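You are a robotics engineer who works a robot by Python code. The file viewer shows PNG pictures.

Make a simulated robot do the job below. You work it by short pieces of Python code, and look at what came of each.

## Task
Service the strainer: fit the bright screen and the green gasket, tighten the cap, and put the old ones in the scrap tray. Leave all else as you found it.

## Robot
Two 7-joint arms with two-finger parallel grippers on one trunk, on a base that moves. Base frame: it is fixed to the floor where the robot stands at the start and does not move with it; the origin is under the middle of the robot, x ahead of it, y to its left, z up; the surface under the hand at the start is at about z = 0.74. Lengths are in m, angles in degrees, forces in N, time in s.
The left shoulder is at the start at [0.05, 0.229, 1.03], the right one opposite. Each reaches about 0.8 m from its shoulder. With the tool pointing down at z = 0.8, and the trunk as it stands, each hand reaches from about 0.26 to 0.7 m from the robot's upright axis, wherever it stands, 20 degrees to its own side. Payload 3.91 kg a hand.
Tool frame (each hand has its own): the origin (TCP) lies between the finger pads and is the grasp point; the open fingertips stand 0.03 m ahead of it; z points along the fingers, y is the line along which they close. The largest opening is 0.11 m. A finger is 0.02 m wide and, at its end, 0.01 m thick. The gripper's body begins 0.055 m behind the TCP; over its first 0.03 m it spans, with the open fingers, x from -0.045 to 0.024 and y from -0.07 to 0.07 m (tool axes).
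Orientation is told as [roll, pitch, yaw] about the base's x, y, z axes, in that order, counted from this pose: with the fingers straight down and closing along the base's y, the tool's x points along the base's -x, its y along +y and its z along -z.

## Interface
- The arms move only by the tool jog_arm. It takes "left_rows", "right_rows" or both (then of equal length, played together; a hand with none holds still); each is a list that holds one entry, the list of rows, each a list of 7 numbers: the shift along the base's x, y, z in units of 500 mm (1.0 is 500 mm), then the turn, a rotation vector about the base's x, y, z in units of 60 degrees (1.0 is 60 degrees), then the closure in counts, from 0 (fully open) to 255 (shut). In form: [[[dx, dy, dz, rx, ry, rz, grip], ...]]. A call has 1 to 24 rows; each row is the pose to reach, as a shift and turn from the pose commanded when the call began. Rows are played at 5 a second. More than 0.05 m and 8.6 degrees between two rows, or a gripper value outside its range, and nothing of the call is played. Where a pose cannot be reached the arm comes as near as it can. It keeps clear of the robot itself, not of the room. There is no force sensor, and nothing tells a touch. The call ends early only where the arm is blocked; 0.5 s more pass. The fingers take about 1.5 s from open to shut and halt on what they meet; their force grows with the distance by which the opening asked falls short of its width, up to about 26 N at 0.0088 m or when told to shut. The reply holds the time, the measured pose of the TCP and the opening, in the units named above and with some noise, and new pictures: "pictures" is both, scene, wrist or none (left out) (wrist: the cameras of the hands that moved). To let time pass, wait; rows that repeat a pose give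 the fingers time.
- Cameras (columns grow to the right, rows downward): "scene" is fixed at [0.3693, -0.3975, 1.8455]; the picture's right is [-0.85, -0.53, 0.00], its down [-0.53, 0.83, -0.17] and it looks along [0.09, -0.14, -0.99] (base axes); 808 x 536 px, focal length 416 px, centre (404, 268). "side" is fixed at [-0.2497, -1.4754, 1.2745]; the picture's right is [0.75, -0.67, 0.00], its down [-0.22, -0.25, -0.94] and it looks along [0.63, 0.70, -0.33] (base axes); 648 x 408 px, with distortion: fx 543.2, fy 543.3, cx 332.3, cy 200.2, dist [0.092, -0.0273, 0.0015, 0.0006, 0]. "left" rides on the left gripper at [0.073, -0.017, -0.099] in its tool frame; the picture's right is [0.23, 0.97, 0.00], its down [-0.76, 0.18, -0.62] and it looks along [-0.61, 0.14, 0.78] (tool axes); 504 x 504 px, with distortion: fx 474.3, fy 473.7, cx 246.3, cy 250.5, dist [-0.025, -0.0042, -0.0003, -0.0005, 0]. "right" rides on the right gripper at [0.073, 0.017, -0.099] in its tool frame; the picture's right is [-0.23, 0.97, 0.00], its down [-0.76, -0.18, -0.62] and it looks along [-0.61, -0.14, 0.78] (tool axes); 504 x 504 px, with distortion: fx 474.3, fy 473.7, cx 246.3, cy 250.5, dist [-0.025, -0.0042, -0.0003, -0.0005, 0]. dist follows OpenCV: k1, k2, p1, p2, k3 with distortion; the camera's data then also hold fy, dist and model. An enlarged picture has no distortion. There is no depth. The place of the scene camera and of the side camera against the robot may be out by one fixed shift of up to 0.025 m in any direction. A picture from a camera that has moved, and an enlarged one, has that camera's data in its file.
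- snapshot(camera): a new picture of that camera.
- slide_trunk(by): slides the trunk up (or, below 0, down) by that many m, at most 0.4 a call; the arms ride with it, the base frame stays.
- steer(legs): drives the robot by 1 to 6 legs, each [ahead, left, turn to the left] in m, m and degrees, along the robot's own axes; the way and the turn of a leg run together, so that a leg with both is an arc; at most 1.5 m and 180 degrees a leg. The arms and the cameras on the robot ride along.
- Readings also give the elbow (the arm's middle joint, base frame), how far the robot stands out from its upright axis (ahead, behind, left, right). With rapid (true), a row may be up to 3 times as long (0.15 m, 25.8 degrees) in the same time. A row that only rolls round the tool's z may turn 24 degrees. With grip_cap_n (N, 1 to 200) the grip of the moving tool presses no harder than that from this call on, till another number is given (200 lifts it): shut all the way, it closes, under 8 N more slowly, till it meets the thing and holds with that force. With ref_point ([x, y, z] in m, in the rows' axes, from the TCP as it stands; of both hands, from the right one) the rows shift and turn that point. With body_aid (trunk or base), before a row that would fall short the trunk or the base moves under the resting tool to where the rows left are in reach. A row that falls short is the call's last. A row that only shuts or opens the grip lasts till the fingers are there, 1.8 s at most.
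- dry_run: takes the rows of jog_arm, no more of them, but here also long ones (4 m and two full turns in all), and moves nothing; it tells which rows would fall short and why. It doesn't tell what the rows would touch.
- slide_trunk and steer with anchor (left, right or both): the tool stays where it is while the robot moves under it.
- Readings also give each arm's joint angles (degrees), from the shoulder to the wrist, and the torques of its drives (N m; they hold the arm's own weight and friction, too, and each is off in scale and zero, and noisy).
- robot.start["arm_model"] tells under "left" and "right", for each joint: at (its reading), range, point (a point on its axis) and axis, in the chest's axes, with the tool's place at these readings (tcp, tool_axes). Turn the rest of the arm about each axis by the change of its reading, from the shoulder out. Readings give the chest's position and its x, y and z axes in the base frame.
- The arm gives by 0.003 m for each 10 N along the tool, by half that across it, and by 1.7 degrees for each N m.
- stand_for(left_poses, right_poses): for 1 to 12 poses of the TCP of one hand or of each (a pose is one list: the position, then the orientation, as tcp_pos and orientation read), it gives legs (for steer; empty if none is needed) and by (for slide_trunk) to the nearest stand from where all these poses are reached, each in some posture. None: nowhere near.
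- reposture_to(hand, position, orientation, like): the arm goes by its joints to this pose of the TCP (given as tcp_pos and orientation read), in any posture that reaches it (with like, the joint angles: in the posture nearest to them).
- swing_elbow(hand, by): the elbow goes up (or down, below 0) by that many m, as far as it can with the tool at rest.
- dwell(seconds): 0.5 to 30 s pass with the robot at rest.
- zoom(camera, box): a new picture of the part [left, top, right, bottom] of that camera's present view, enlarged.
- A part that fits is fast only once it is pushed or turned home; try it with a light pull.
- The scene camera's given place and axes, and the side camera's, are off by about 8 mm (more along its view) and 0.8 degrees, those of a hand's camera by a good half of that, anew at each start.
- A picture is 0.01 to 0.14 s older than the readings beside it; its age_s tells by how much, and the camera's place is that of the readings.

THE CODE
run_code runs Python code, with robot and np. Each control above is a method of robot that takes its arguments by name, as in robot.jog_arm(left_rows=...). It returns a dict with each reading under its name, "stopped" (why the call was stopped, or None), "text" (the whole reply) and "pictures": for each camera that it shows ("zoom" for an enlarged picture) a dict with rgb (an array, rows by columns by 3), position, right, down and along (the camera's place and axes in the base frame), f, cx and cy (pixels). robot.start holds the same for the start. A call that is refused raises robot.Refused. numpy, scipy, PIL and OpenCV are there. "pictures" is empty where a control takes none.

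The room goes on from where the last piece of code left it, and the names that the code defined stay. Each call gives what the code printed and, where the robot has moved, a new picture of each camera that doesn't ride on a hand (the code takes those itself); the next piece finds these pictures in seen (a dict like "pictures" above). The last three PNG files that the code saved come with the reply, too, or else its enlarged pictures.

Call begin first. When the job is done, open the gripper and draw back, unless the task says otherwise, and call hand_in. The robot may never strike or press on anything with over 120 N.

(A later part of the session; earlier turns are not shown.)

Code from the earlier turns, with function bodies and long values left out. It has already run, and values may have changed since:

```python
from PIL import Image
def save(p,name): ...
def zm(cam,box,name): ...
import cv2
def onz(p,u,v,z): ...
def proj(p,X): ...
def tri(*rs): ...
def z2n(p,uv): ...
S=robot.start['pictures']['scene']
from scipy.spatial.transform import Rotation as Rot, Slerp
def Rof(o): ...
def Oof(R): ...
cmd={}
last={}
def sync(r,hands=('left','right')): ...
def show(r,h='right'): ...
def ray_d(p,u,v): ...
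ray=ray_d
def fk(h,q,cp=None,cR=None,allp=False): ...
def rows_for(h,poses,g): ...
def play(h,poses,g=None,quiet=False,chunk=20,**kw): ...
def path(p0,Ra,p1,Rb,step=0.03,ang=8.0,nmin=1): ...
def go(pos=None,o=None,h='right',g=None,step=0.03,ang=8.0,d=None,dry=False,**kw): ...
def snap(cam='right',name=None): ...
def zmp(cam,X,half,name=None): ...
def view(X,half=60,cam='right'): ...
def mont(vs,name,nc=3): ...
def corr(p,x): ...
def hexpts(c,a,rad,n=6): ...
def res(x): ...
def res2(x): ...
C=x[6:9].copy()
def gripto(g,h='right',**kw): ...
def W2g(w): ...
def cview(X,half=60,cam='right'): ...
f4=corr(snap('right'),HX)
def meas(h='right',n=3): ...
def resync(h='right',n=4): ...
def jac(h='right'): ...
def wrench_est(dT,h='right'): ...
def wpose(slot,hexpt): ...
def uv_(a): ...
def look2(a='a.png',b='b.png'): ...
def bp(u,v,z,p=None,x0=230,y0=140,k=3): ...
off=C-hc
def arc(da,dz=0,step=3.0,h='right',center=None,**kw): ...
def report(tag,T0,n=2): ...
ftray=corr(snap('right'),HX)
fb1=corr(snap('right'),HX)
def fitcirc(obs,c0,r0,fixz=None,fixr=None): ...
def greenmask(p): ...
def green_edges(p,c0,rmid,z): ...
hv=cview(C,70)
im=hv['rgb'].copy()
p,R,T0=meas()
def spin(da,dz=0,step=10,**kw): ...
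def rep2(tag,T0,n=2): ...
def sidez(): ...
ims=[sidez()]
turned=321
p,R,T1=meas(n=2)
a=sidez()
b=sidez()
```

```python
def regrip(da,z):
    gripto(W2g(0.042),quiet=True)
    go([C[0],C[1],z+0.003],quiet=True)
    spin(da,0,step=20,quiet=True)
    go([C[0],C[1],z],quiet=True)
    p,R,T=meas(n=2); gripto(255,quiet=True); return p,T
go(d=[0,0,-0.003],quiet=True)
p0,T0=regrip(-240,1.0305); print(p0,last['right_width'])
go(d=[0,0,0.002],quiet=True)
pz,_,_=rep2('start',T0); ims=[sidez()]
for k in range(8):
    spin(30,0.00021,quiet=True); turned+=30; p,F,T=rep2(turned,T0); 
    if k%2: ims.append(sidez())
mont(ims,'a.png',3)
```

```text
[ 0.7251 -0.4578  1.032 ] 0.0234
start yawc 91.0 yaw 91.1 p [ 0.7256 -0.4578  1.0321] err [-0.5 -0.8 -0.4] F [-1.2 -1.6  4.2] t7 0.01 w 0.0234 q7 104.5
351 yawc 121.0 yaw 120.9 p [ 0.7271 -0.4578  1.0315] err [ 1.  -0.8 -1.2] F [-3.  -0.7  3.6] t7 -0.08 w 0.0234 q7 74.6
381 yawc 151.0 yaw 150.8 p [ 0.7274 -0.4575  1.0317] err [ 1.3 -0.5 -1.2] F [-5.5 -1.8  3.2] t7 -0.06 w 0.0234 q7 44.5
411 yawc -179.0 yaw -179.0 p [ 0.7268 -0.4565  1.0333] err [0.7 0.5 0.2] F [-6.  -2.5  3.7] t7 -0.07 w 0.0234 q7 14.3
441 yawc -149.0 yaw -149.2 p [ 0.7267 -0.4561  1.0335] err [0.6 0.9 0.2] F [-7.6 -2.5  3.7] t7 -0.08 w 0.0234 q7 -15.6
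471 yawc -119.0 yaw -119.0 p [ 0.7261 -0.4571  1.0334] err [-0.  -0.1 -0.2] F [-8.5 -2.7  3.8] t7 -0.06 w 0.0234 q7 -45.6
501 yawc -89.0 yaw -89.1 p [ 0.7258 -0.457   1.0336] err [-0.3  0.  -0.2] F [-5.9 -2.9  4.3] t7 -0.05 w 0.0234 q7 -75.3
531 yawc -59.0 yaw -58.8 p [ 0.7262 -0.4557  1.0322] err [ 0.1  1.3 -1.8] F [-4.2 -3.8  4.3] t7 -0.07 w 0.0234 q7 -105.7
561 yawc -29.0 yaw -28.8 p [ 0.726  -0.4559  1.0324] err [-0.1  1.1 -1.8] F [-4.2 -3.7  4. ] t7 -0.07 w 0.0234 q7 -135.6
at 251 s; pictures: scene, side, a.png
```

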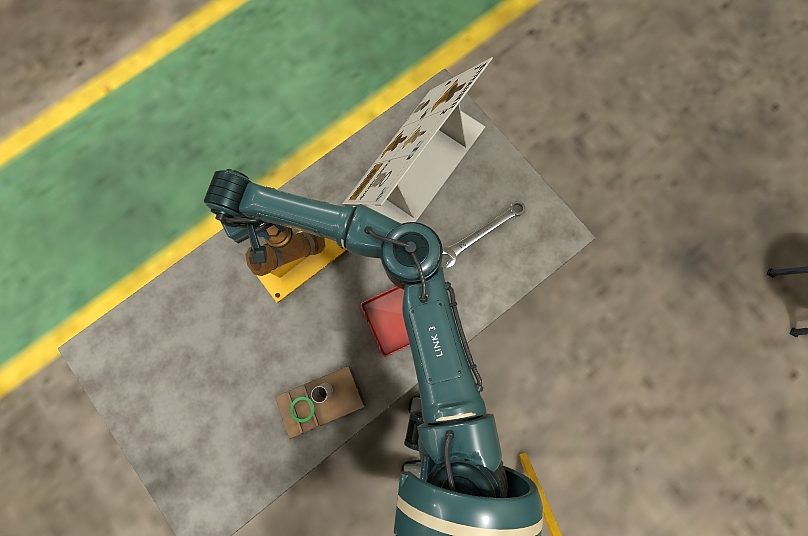

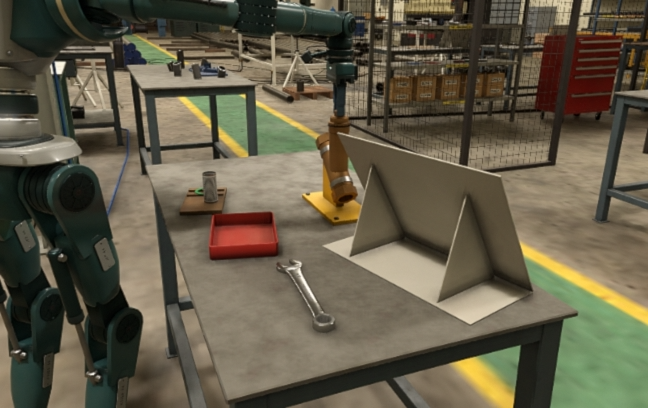

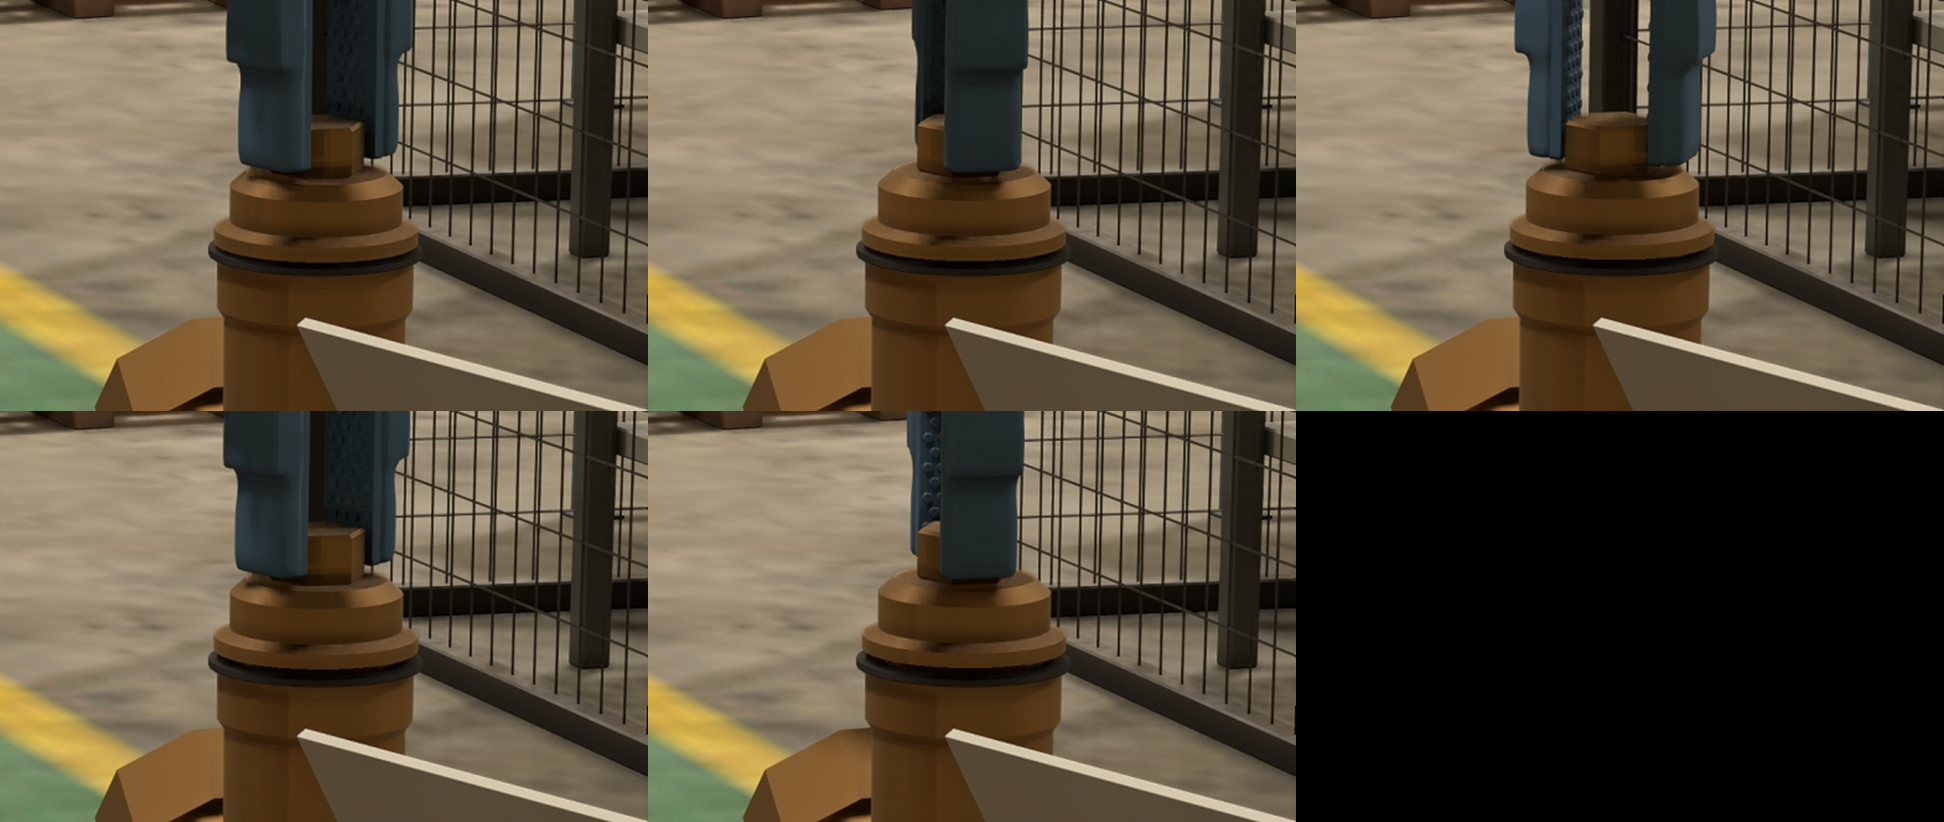

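```python
p1,F1,T1=rep2('before',T0)
go(d=[0,0,0.002],quiet=True); p2,F2,_=rep2('pull',T0)
if p2[2]-p1[2]<0.001:
    go(d=[0,0,-0.004],quiet=True)
    p0,T0=regrip(-240,1.032); print(p0,last['right_width'])
    go(d=[0,0,0.003],quiet=True)
    pz,F0,_=rep2('start',T0); ims=[sidez()]
    for k in range(8):
        spin(30,0.00021,quiet=True); turned+=30; p,F,T=rep2(turned,T0); 
        if k%2: ims.append(sidez())
        if F[2]<F0[2]-2.5: ims.append(sidez()); break
    mont(ims,'a.png',3)
```

```text
before yawc -29.0 yaw -28.8 p [ 0.726  -0.4559  1.0324] err [-0.1  1.1 -1.8] F [-3.4 -3.9  4.5] t7 -0.10 w 0.0234 q7 -135.6
pull yawc -29.0 yaw -28.8 p [ 0.726  -0.4559  1.0324] err [-0.1  1.1 -3.8] F [-4.6 -3.   8.2] t7 -0.03 w 0.0234 q7 -135.5
[ 0.7251 -0.4583  1.0326] 0.0237
start yawc 91.0 yaw 90.8 p [ 0.7257 -0.4583  1.0326] err [-0.4 -1.3 -2.4] F [-1.6 -1.1  6.7] t7 -0.03 w 0.0237 q7 104.4
591 yawc 121.0 yaw 120.7 p [ 0.7264 -0.4567  1.0339] err [ 0.3  0.3 -1.3] F [-4.  -1.3  5.6] t7 -0.08 w 0.0237 q7 74.5
621 yawc 151.0 yaw 150.9 p [ 0.7266 -0.4567  1.0341] err [ 0.5  0.3 -1.3] F [-3.9 -1.1  4.6] t7 -0.08 w 0.0237 q7 44.0
651 yawc -179.0 yaw -179.2 p [ 0.7267 -0.4564  1.0343] err [ 0.6  0.6 -1.3] F [-2.5 -1.6  6.8] t7 -0.07 w 0.0237 q7 14.0
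681 yawc -149.0 yaw -149.4 p [ 0.7269 -0.4566  1.0332] err [ 0.8  0.4 -2.6] F [-2.2 -2.3  6.4] t7 -0.09 w 0.0237 q7 -15.7
711 yawc -119.0 yaw -119.1 p [ 0.7267 -0.4563  1.0334] err [ 0.6  0.7 -2.7] F [-4.5 -2.   6.4] t7 -0.08 w 0.0237 q7 -45.9
741 yawc -89.0 yaw -89.0 p [ 0.7265 -0.4562  1.0336] err [ 0.4  0.8 -2.7] F [-3.8 -3.1  7.3] t7 -0.04 w 0.0237 q7 -76.0
771 yawc -59.0 yaw -59.1 p [ 0.725  -0.4563  1.0349] err [-1.1  0.7 -1.6] F [-1.9 -3.2  6.5] t7 -0.07 w 0.0237 q7 -105.4
801 yawc -29.0 yaw -29.3 p [ 0.7248 -0.4565  1.0351] err [-1.3  0.5 -1.6] F [ 2.9 -2.9  5.7] t7 -0.08 w 0.0237 q7 -135.1
at 278 s; pictures: scene, side, a.png
```

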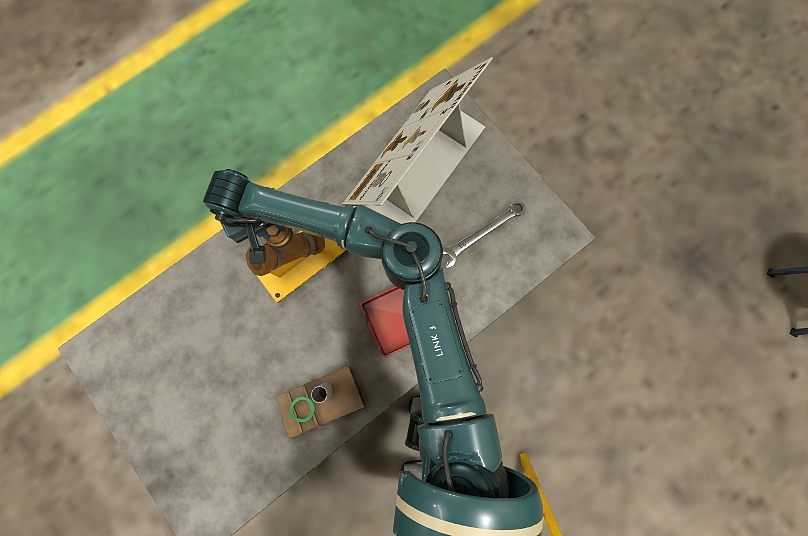

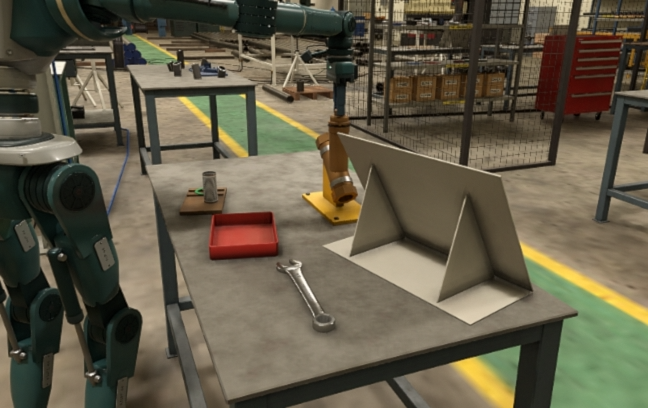

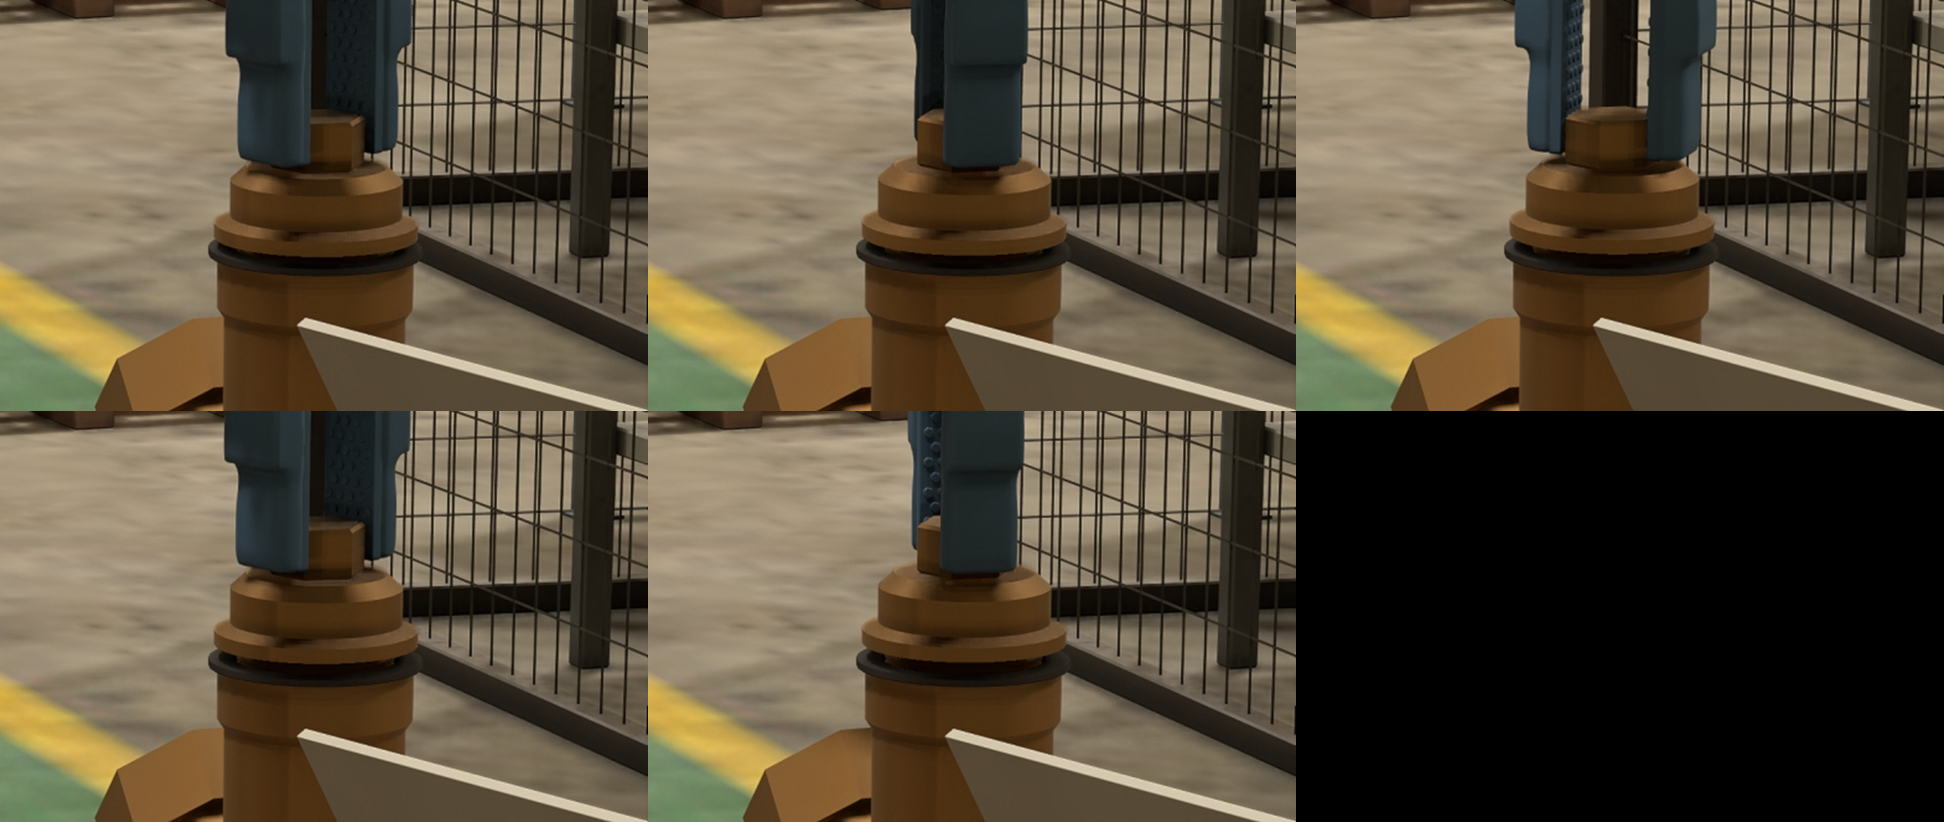

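```python
go(d=[0,0,-0.003],quiet=True)
p0,T0=regrip(-240,1.0335); print(p0,last['right_width'])
go(d=[0,0,0.0035],quiet=True)
pz,F0,_=rep2('start',T0); ims=[sidez()]
for k in range(8):
    spin(30,0.00021,quiet=True); turned+=30; p,F,T=rep2(turned,T0); 
    if k%2: ims.append(sidez())
    if F[2]<F0[2]-3: ims.append(sidez()); break
mont(ims,'a.png',3)
```

```text
[ 0.726  -0.4601  1.0335] 0.0235
start yawc 91.0 yaw 91.0 p [ 0.7272 -0.4573  1.0334] err [ 1.1 -0.3 -3.6] F [ 3.3 -0.8  7.5] t7 -0.01 w 0.0235 q7 104.0
831 yawc 121.0 yaw 120.8 p [ 0.7277 -0.4572  1.0336] err [ 1.6 -0.2 -3.6] F [-0.1  0.6  9.9] t7 0.01 w 0.0235 q7 74.2
861 yawc 151.0 yaw 151.1 p [ 0.7274 -0.4584  1.0351] err [ 1.3 -1.4 -2.3] F [-0.2 -0.3  9.4] t7 -0.03 w 0.0235 q7 44.0
891 yawc -179.0 yaw -179.0 p [ 0.7275 -0.458   1.0353] err [ 1.4 -1.  -2.3] F [ 0.2 -2.9  9.8] t7 -0.09 w 0.0235 q7 14.0
921 yawc -149.0 yaw -149.0 p [ 0.7263 -0.4569  1.0348] err [ 0.2  0.1 -3. ] F [-2.5 -2.8 10. ] t7 -0.08 w 0.0235 q7 -16.0
951 yawc -119.0 yaw -119.0 p [ 0.726  -0.4566  1.035 ] err [-0.1  0.4 -3.1] F [ 1.7 -1.9 10.1] t7 -0.07 w 0.0235 q7 -45.7
981 yawc -89.0 yaw -89.1 p [ 0.726  -0.4561  1.035 ] err [-0.1  0.9 -3.3] F [ 0.5 -1.9 10.5] t7 -0.06 w 0.0235 q7 -75.5
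1011 yawc -59.0 yaw -59.1 p [ 0.7256 -0.4562  1.0352] err [-0.5  0.8 -3.3] F [ 5.3 -2.6  9.8] t7 -0.08 w 0.0236 q7 -105.6
1041 yawc -29.0 yaw -28.7 p [ 0.7256 -0.4576  1.0359] err [-0.6 -0.6 -2.8] F [ 4.  -2.6 10.1] t7 -0.05 w 0.0236 q7 -135.9
at 301 s; pictures: scene, side, a.png
```

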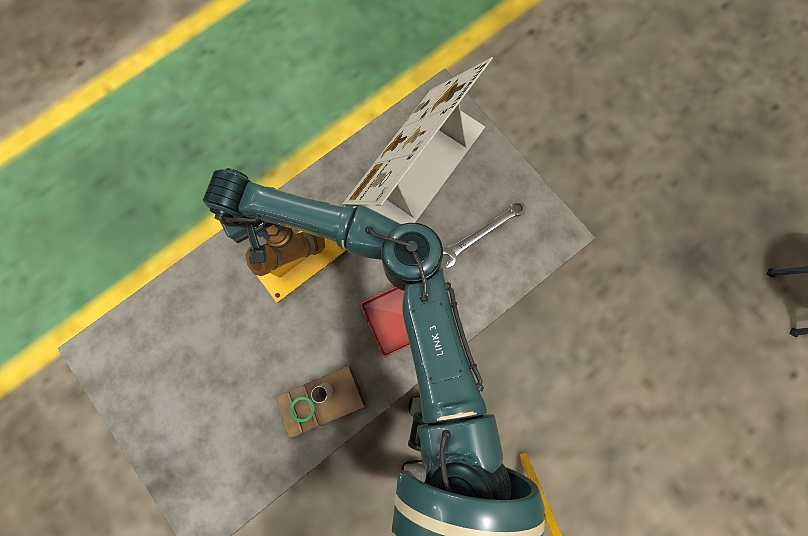

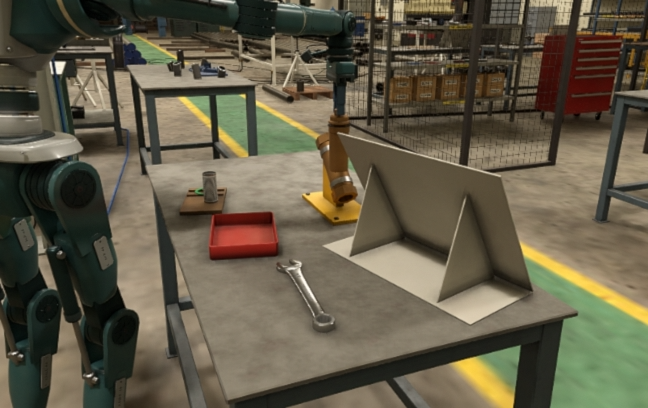

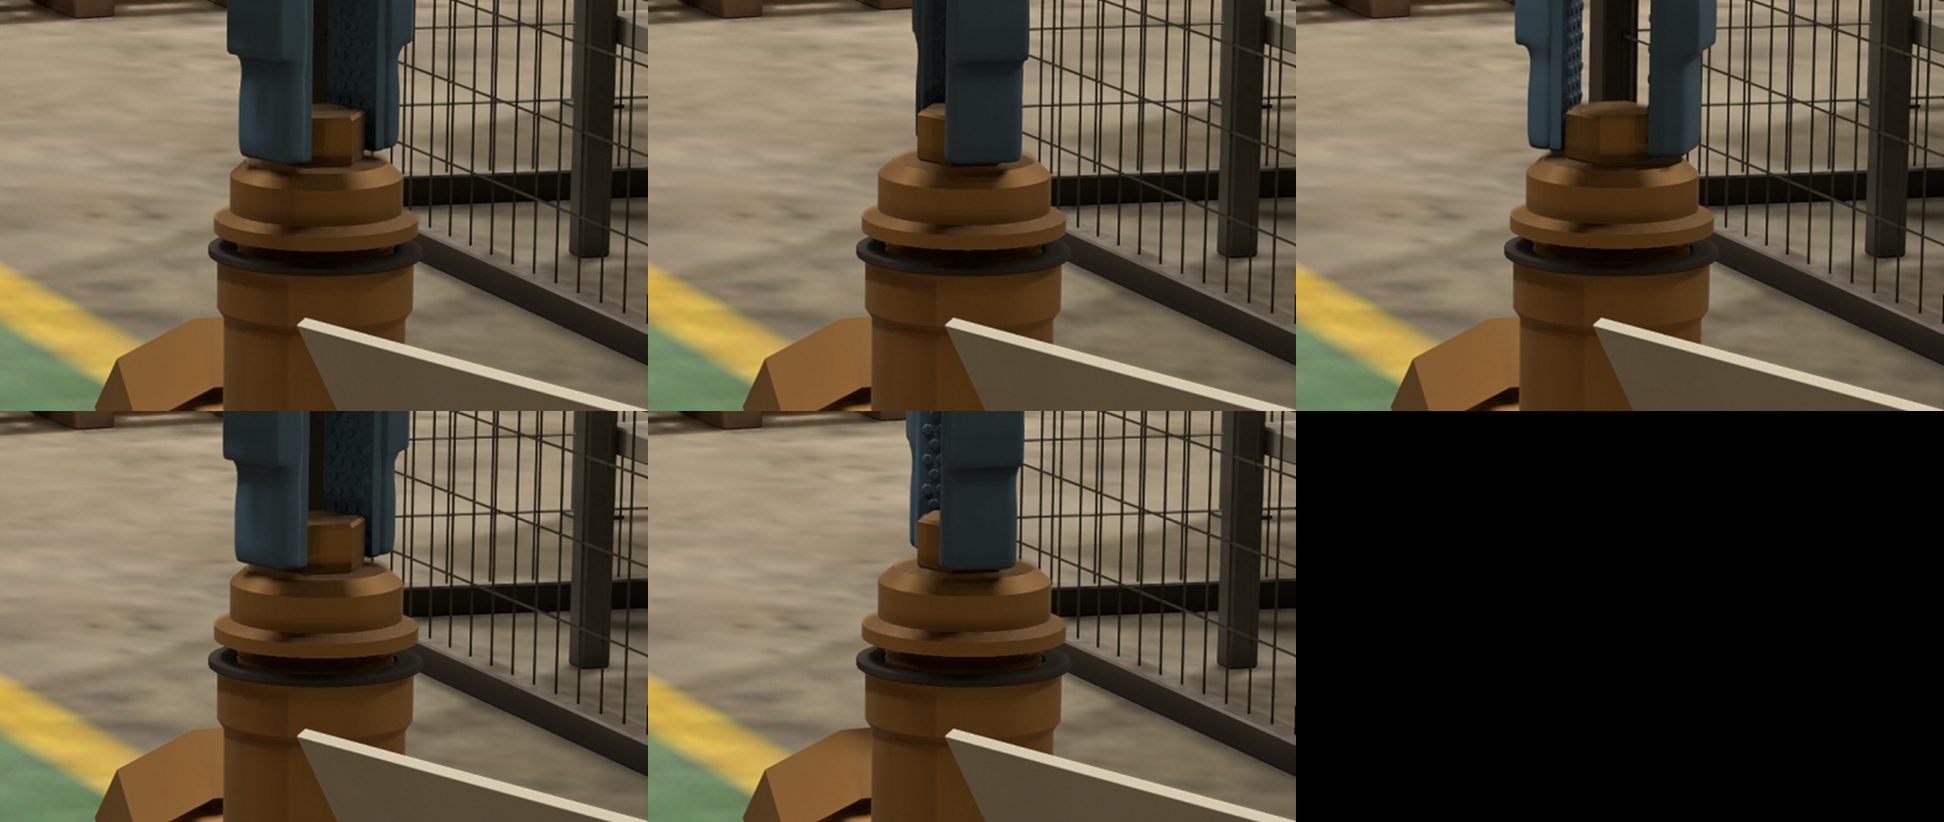

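```python
go(d=[0,0,-0.003],quiet=True)
p0,T0=regrip(-240,1.0355); print(p0,last['right_width'])
go(d=[0,0,0.003],quiet=True)
pz,F0,_=rep2('start',T0); ims=[sidez()]
for k in range(8):
    spin(30,0.00019,quiet=True); turned+=30; p,F,T=rep2(turned,T0); 
    if k%2: ims.append(sidez())
    if F[2]<F0[2]-3: ims.append(sidez()); break
mont(ims,'a.png',3)
```

```text
[ 0.723  -0.4572  1.0366] 0.0237
start yawc 91.0 yaw 91.2 p [ 0.727  -0.4572  1.036 ] err [ 0.9 -0.2 -2.5] F [-2.4  0.8  5.5] t7 0.00 w 0.0234 q7 104.2
1071 yawc 121.0 yaw 120.9 p [ 0.7271 -0.4572  1.0362] err [ 1.  -0.2 -2.5] F [-4.8  0.6  5. ] t7 -0.07 w 0.0234 q7 74.4
1101 yawc 151.0 yaw 151.0 p [ 0.7245 -0.4566  1.0384] err [-1.6  0.4 -0.5] F [ 2.7 -0.8  1.7] t7 0.03 w 0.0235 q7 44.7
at 314 s; pictures: scene, side, a.png
```

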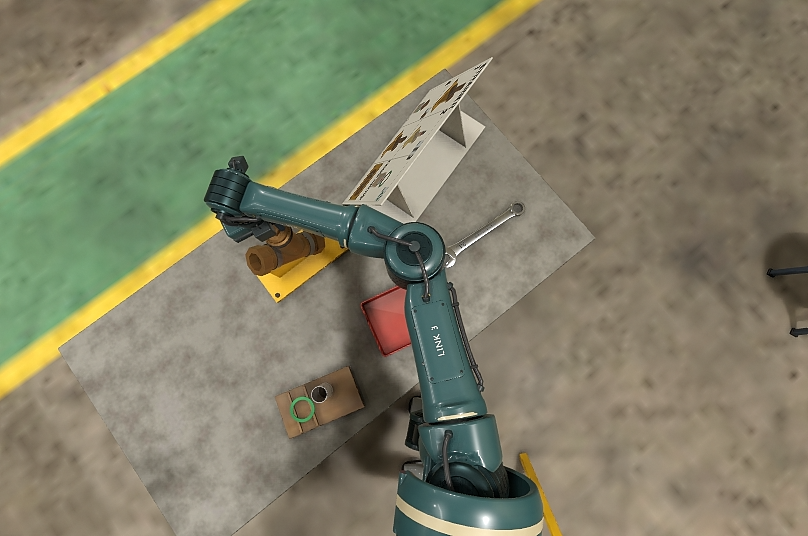

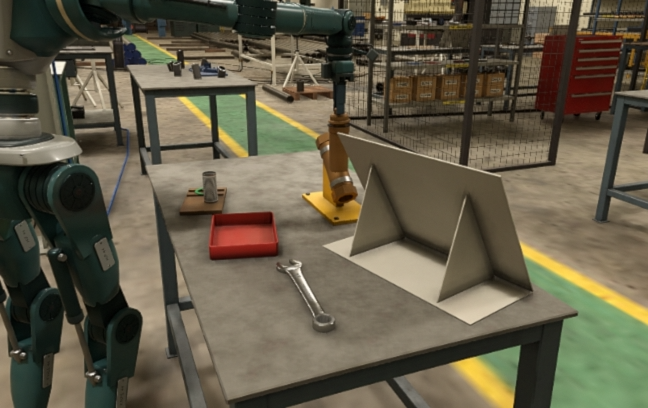

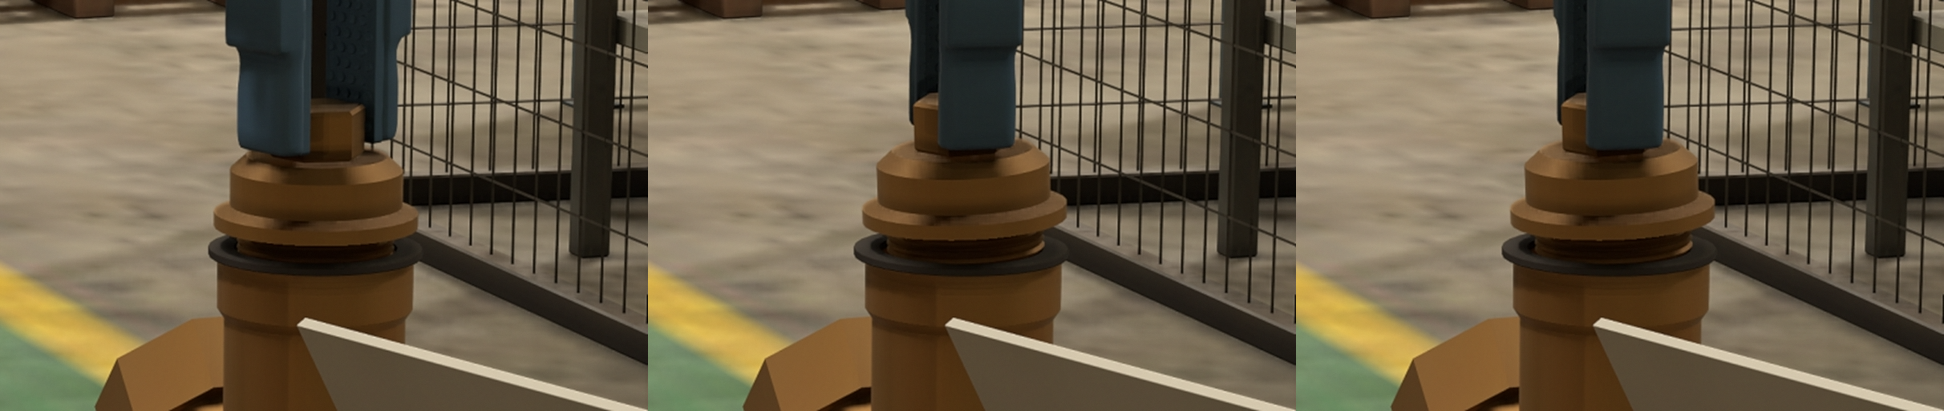

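```python
def sidez2(): return robot.zoom(camera='side',box=[295,85,385,142])['pictures']['zoom']
ims=[]
go(d=[0.0005,0,0.004],step=0.002,quiet=True); rep2('up',T0,1); ims.append(sidez2())
go(d=[0,0,0.006],step=0.002,quiet=True); rep2('up',T0,1); ims.append(sidez2())
go(d=[0,0,0.02],step=0.004,quiet=True); rep2('up',T0,1); ims.append(sidez2())
mont(ims,'a.png',3); snap('right','b.png');
```

```text
up yawc 151.0 yaw 151.0 p [ 0.7251 -0.4574  1.042 ] err [-1.5 -0.4 -0.9] F [ 9.3 -0.3  2.3] t7 -0.05 w 0.0235 q7 44.6
up yawc 151.0 yaw 151.0 p [ 0.726  -0.4582  1.0496] err [-0.6 -1.2  0.7] F [5.2 0.6 1.8] t7 -0.03 w 0.0235 q7 44.6
up yawc 151.0 yaw 151.0 p [ 0.7243 -0.4578  1.0697] err [-2.3 -0.8  0.8] F [7.5 1.8 1.9] t7 -0.04 w 0.0235 q7 44.7
at 319 s; pictures: scene, side, a.png, b.png
```

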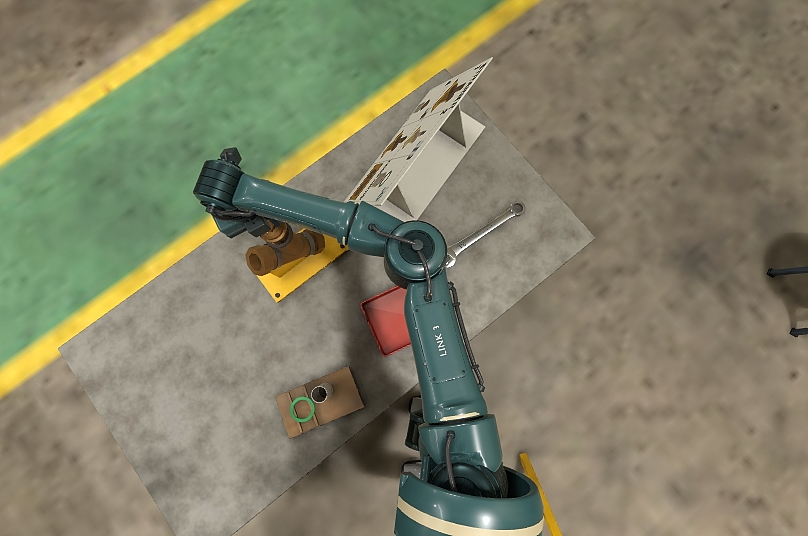

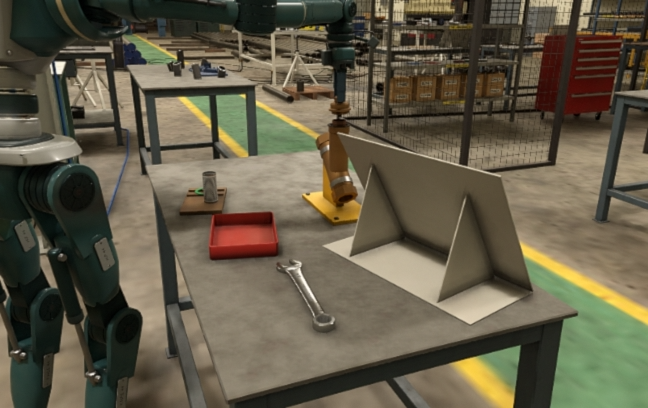

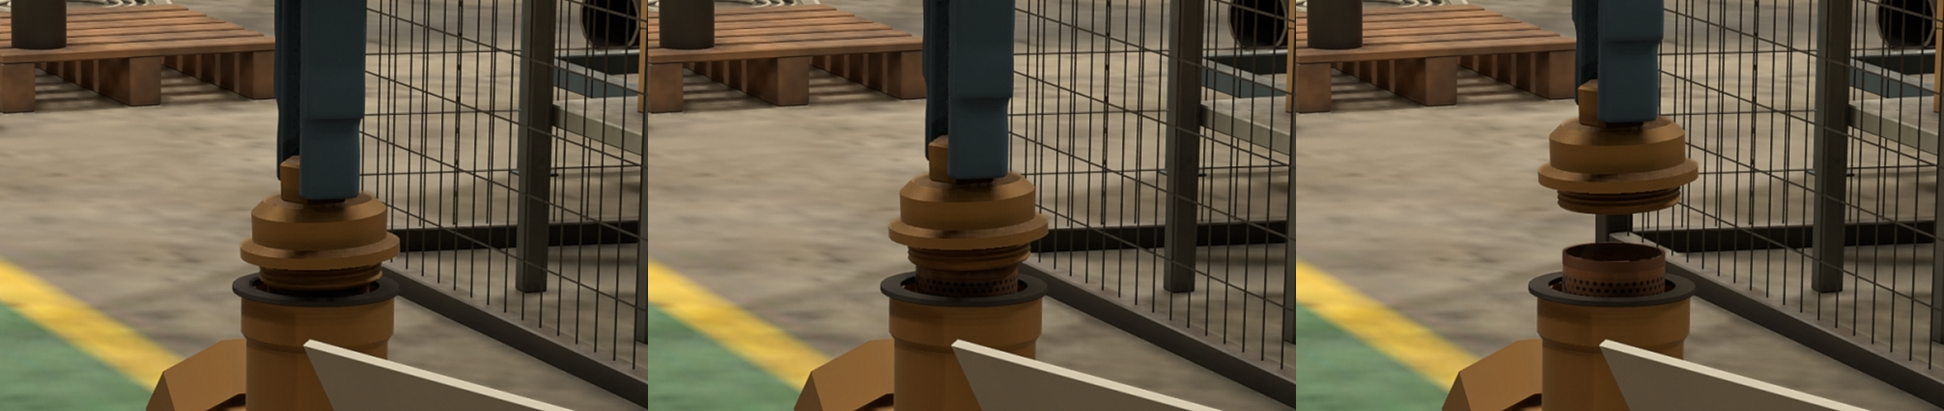

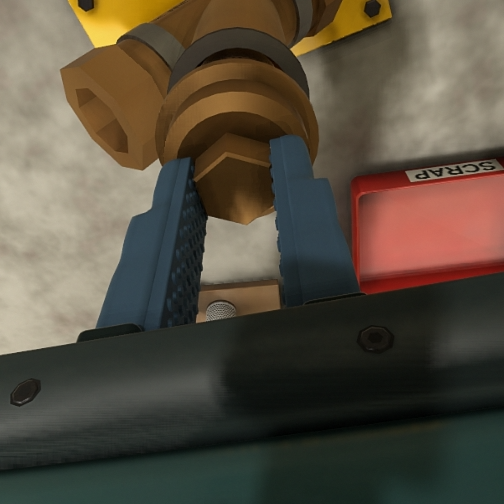

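```python
go([0.60,-0.33,1.08],step=0.02,quiet=True)
capP=np.array([0.575,-0.30])
go([capP[0],capP[1],0.90],step=0.025,quiet=True)
r=go([capP[0],capP[1],0.815],step=0.015); print(r['right_elbow'])
p,R,T0=meas()
for z in (0.811,0.808,0.806,0.804,0.802,0.800):
    go([capP[0],capP[1],z],quiet=True); p,F,T=rep2(z,T0)
    if F[2]<-3.5: break
zmp('side',np.r_[capP-off[:2],0.79],30,'a.png');
```

```text
t 325.6 right [0.5734, -0.3005, 0.8152] [-0.2, 0.1, 151.1] w 0.0235 q [46.2, 65.5, -85.1, 92.6, -112.0, 56.3, 87.1] tau [9.73, 7.01, 4.59, 1.89, -0.18, -0.19, 0.03] stopped None
[0.4292, -0.4992, 1.1781]
0.811 yawc 151.0 yaw 151.1 p [ 0.5744 -0.3014  0.8127] err [-0.6 -1.4  1.7] F [-0.2  0.6  0.2] t7 0.01 w 0.0235 q7 87.0
0.808 yawc 151.0 yaw 151.1 p [ 0.5749 -0.3012  0.8088] err [-0.1 -1.2  0.8] F [ 1.4  0.7 -0.6] t7 -0.04 w 0.0235 q7 86.8
0.806 yawc 151.0 yaw 151.1 p [ 0.5735 -0.3009  0.8073] err [-1.5 -0.9  1.2] F [-0.1  0.4 -0.2] t7 -0.02 w 0.0235 q7 86.8
0.804 yawc 151.0 yaw 151.1 p [ 0.5742 -0.3004  0.8048] err [-0.8 -0.4  0.8] F [ 1.2  0.8 -1.1] t7 0.00 w 0.0235 q7 86.7
0.802 yawc 151.0 yaw 151.1 p [ 0.5739 -0.3009  0.803 ] err [-1.1 -0.9  1. ] F [ 0.5  0.4 -1.3] t7 -0.01 w 0.0235 q7 86.7
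0.8 yawc 151.0 yaw 151.0 p [ 0.5736 -0.3011  0.803 ] err [-1.3 -1.1  3. ] F [-0.   0.6 -6.9] t7 0.00 w 0.0235 q7 86.5
at 336 s; pictures: scene, side, a.png
```

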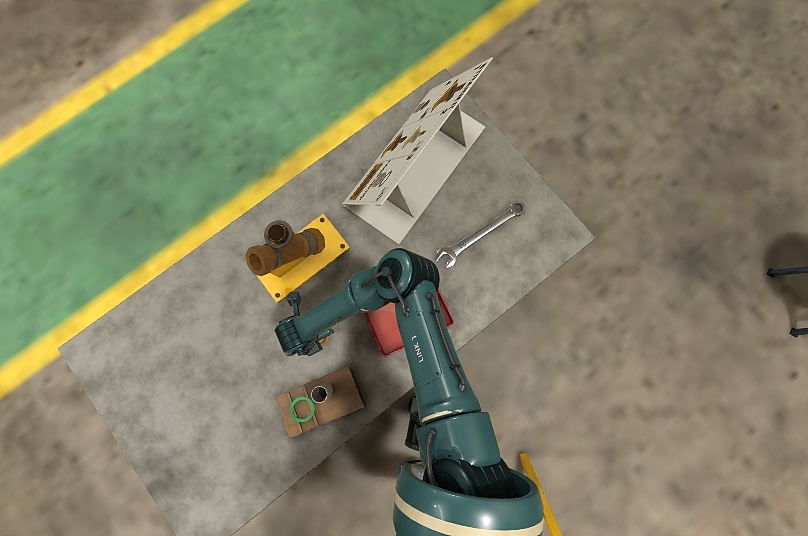

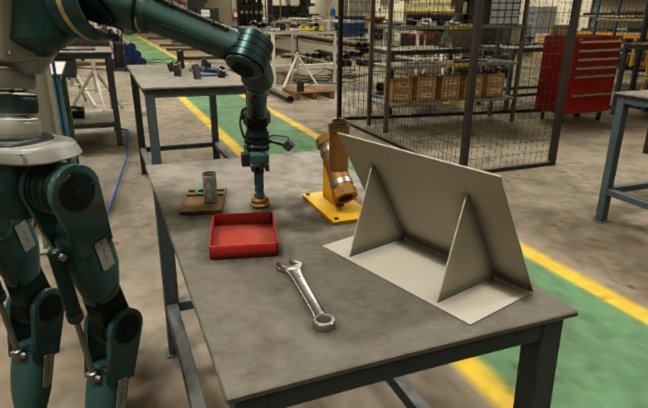

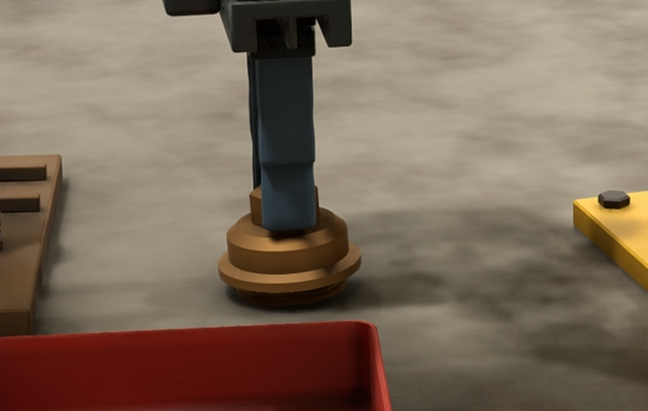

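```python
go(d=[0,0,0.001],quiet=True)
gripto(W2g(0.05),quiet=True)
go(d=[0,0,0.07],step=0.015,quiet=True); meas(n=1)
capv=cview(np.r_[capP,0.782],70)
gripto(0,quiet=True)
go([0.575,-0.30,1.08],quiet=True)
M=np.array([C[0],C[1],0.978])
mv=[]
go([C[0],C[1],1.07],-200,quiet=True); meas(n=1); mv.append(cview(M,90))
go(None,-110,ang=15,quiet=True); meas(n=1); mv.append(cview(M,90))
r=go(None,-20,ang=15); print(r['right_elbow']); meas(n=1); mv.append(cview(M,90))
mont(mv+[capv],'a.png',2); s_open=sidez(); save(s_open,'b.png')
```

```text
t 349.3 right [0.725, -0.4569, 1.0712] [-0.1, -0.1, -19.8] w 0.1098 q [71.2, 73.8, -67.8, 65.7, -96.6, 91.5, -144.3] tau [9.89, 5.09, 4.79, 0.36, 0.03, -0.21, -0.01] stopped None
[0.43, -0.5212, 1.2529]
at 350 s; pictures: scene, side, a.png, b.png
```

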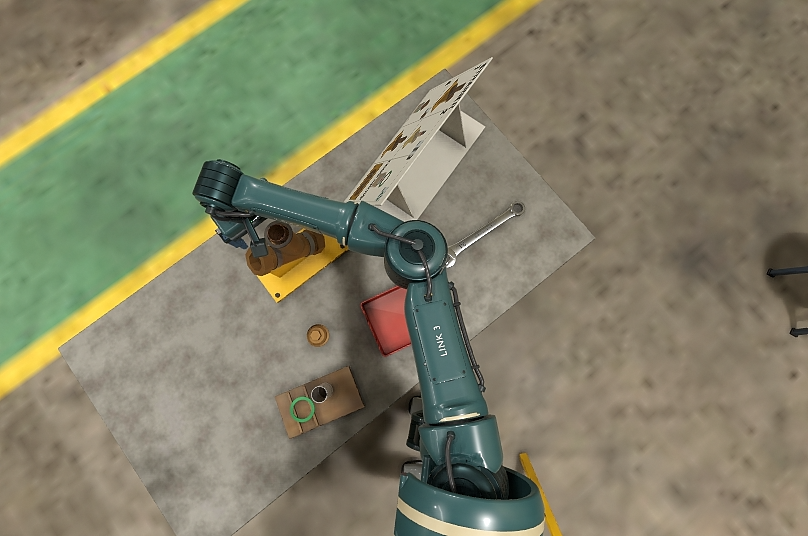

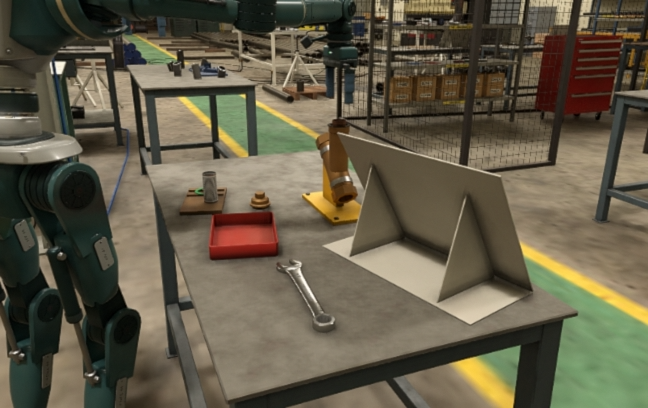

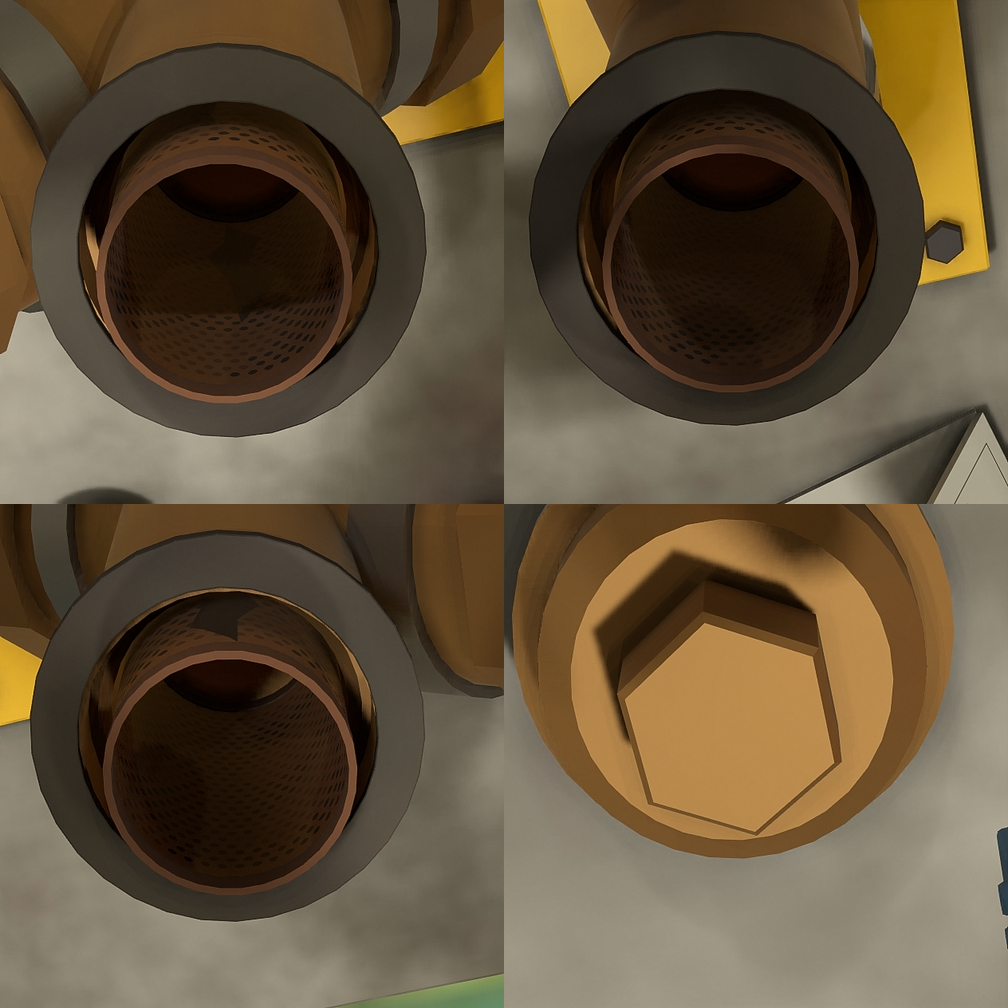

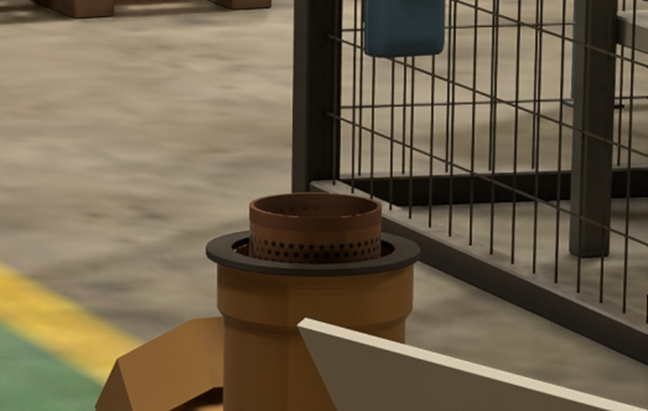

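```python
og,e=fitcirc([(mv[0],[(31,245),(427,240),(235,437),(235,46)]),(mv[1],[(25,232),(421,228),(222,425),(222,34)]),(mv[2],[(31,222),(425,218),(232,417),(232,29)])],M,0.03); print('old gasket',og,e)
os_,e=fitcirc([(mv[0],[(98,282),(351,278),(228,156),(225,405)]),(mv[1],[(99,271),(355,268),(228,145),(226,392)]),(mv[2],[(104,272),(357,268),(232,147),(230,393)])],M,0.019); print('old screen',os_,e)
# tray corners from the hand camera and scene camera
def sc_on(u,v,z):
    q=dict(S); q['position']=np.array(S['position'])+off; return onz(q,u,v,z)
for uv in [(361,303),(430,272),(454,322),(384,356)]: print(sc_on(*uv,0.78))
print(onz(ftray,98,150,0.78),onz(ftray,279,204,0.78),onz(fb1,197,213,0.78),onz(fb1,357,275,0.78))
print(tri(ray(ftray,279,204),ray(f4,240,258)))
```

```text
old gasket [ 0.7251 -0.4563  0.9777  0.0306] 0.2503986872493382
old screen [ 0.7259 -0.4562  0.9897  0.0188] 0.31447050425453793
[ 0.5195 -0.4312  0.78  ]
[ 0.4124 -0.594   0.78  ]
[ 0.2933 -0.5172  0.78  ]
[ 0.3978 -0.351   0.78  ]
[ 0.2962 -0.5109  0.78  ] [ 0.4205 -0.5917  0.78  ] [ 0.4049 -0.3308  0.78  ] [ 0.5215 -0.427   0.78  ]
(array([ 0.4194, -0.59  ,  0.7817]), [0.0012, 0.0012])
at 350 s; pictures: none, as the robot has not moved
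```

```python
gripto(W2g(0.075),quiet=True)
go(None,-125,ang=15,quiet=True)
go([og[0]+0.0005,og[1],1.03],step=0.015,quiet=True)
go([og[0]+0.0005,og[1],1.0015],step=0.008); meas(n=1)
a=sidez(); wa=snap('right')
gripto(255,grip_cap_n=8); meas(n=1); print(last['right_width'])
b=sidez(); wb=snap('right')
mont([a,b],'a.png',2); mont([wa,wb],'b.png',2)
```

```text
t 355.3 right [0.7244, -0.4571, 1.0013] [-0.2, -0.2, -124.6] w 0.075 q [69.6, 72.4, -76.6, 62.8, -92.5, 82.2, -40.3] tau [11.0, 4.41, 4.71, -0.1, 0.0, -0.1, -0.06] stopped None
t 357.2 right [0.7239, -0.4572, 1.0013] [-0.3, -0.4, -125.1] w 0.0603 q [69.5, 72.5, -76.6, 62.9, -92.5, 82.2, -39.9] tau [10.3, 4.45, 4.51, -0.18, -0.07, -0.14, -0.05] stopped None
0.0601
at 358 s; pictures: scene, side, a.png, b.png
```

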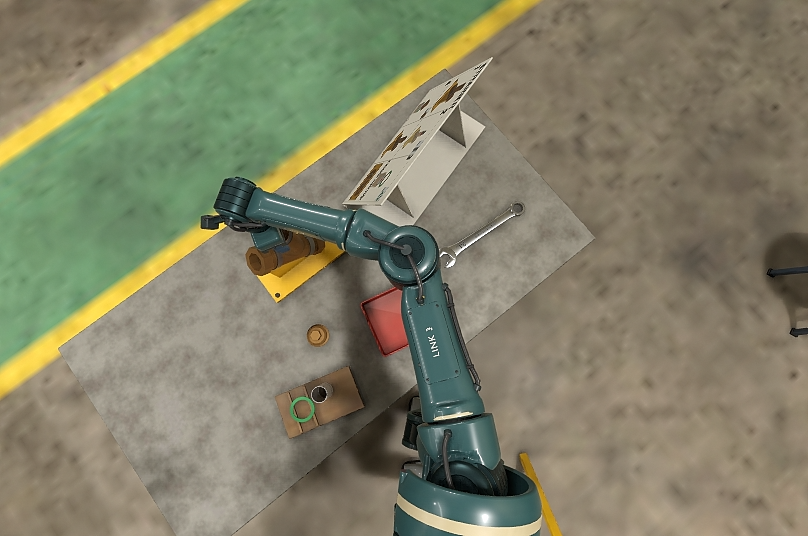

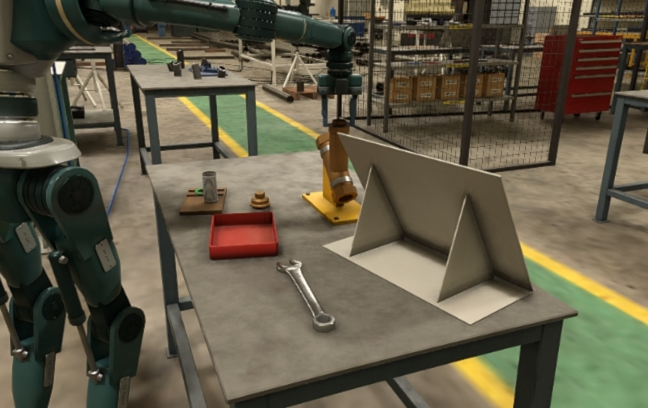

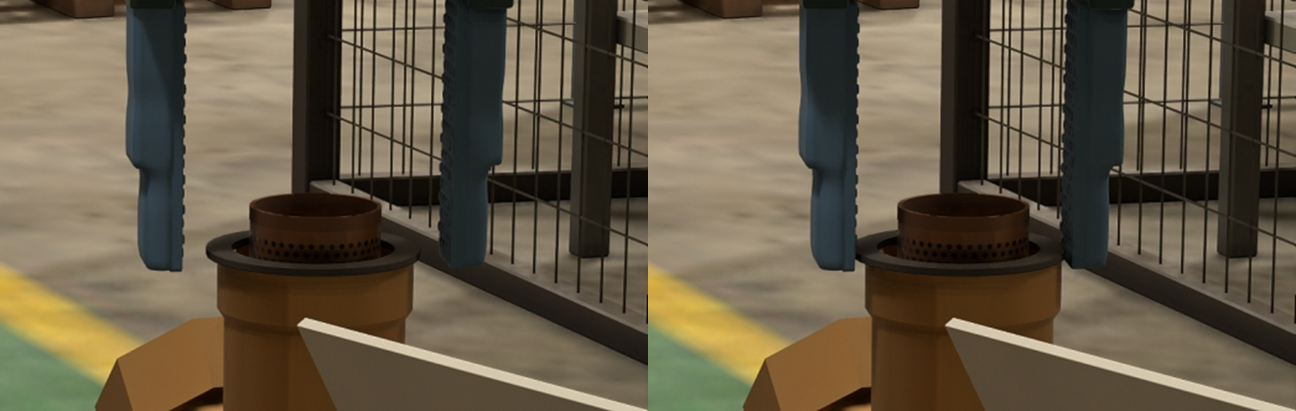

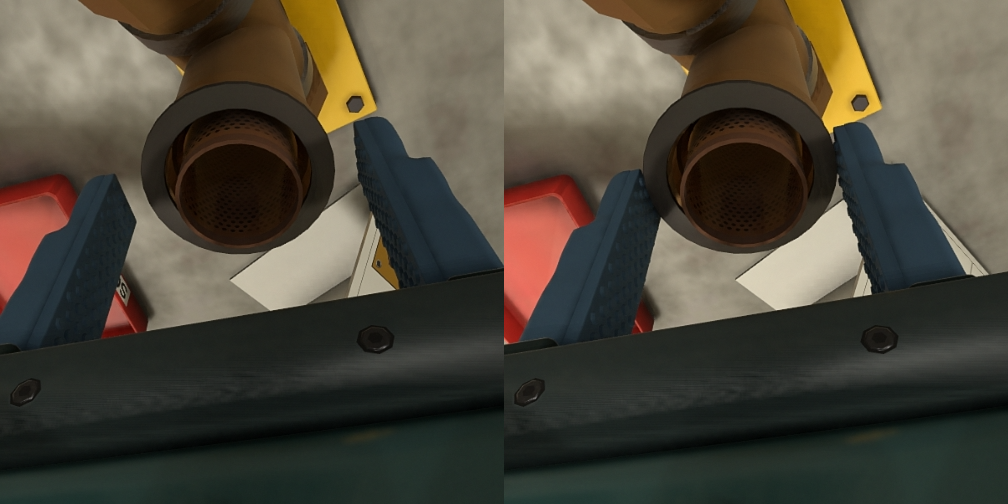

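```python
go(d=[0,0,0.008],step=0.002,quiet=True); a=sidez()
go(d=[0,0,0.03],step=0.005); b=sidez(); wa=snap('right')
mont([a,b],'a.png',2); save(wa,'b.png')
```

```text
t 360.9 right [0.7251, -0.4582, 1.0405] [-0.3, -0.3, -125.1] w 0.0601 q [73.4, 73.6, -74.8, 64.5, -93.8, 87.7, -39.4] tau [10.0, 4.27, 4.87, 0.51, 0.03, -0.09, -0.02] stopped None
at 361 s; pictures: scene, side, a.png, b.png
```

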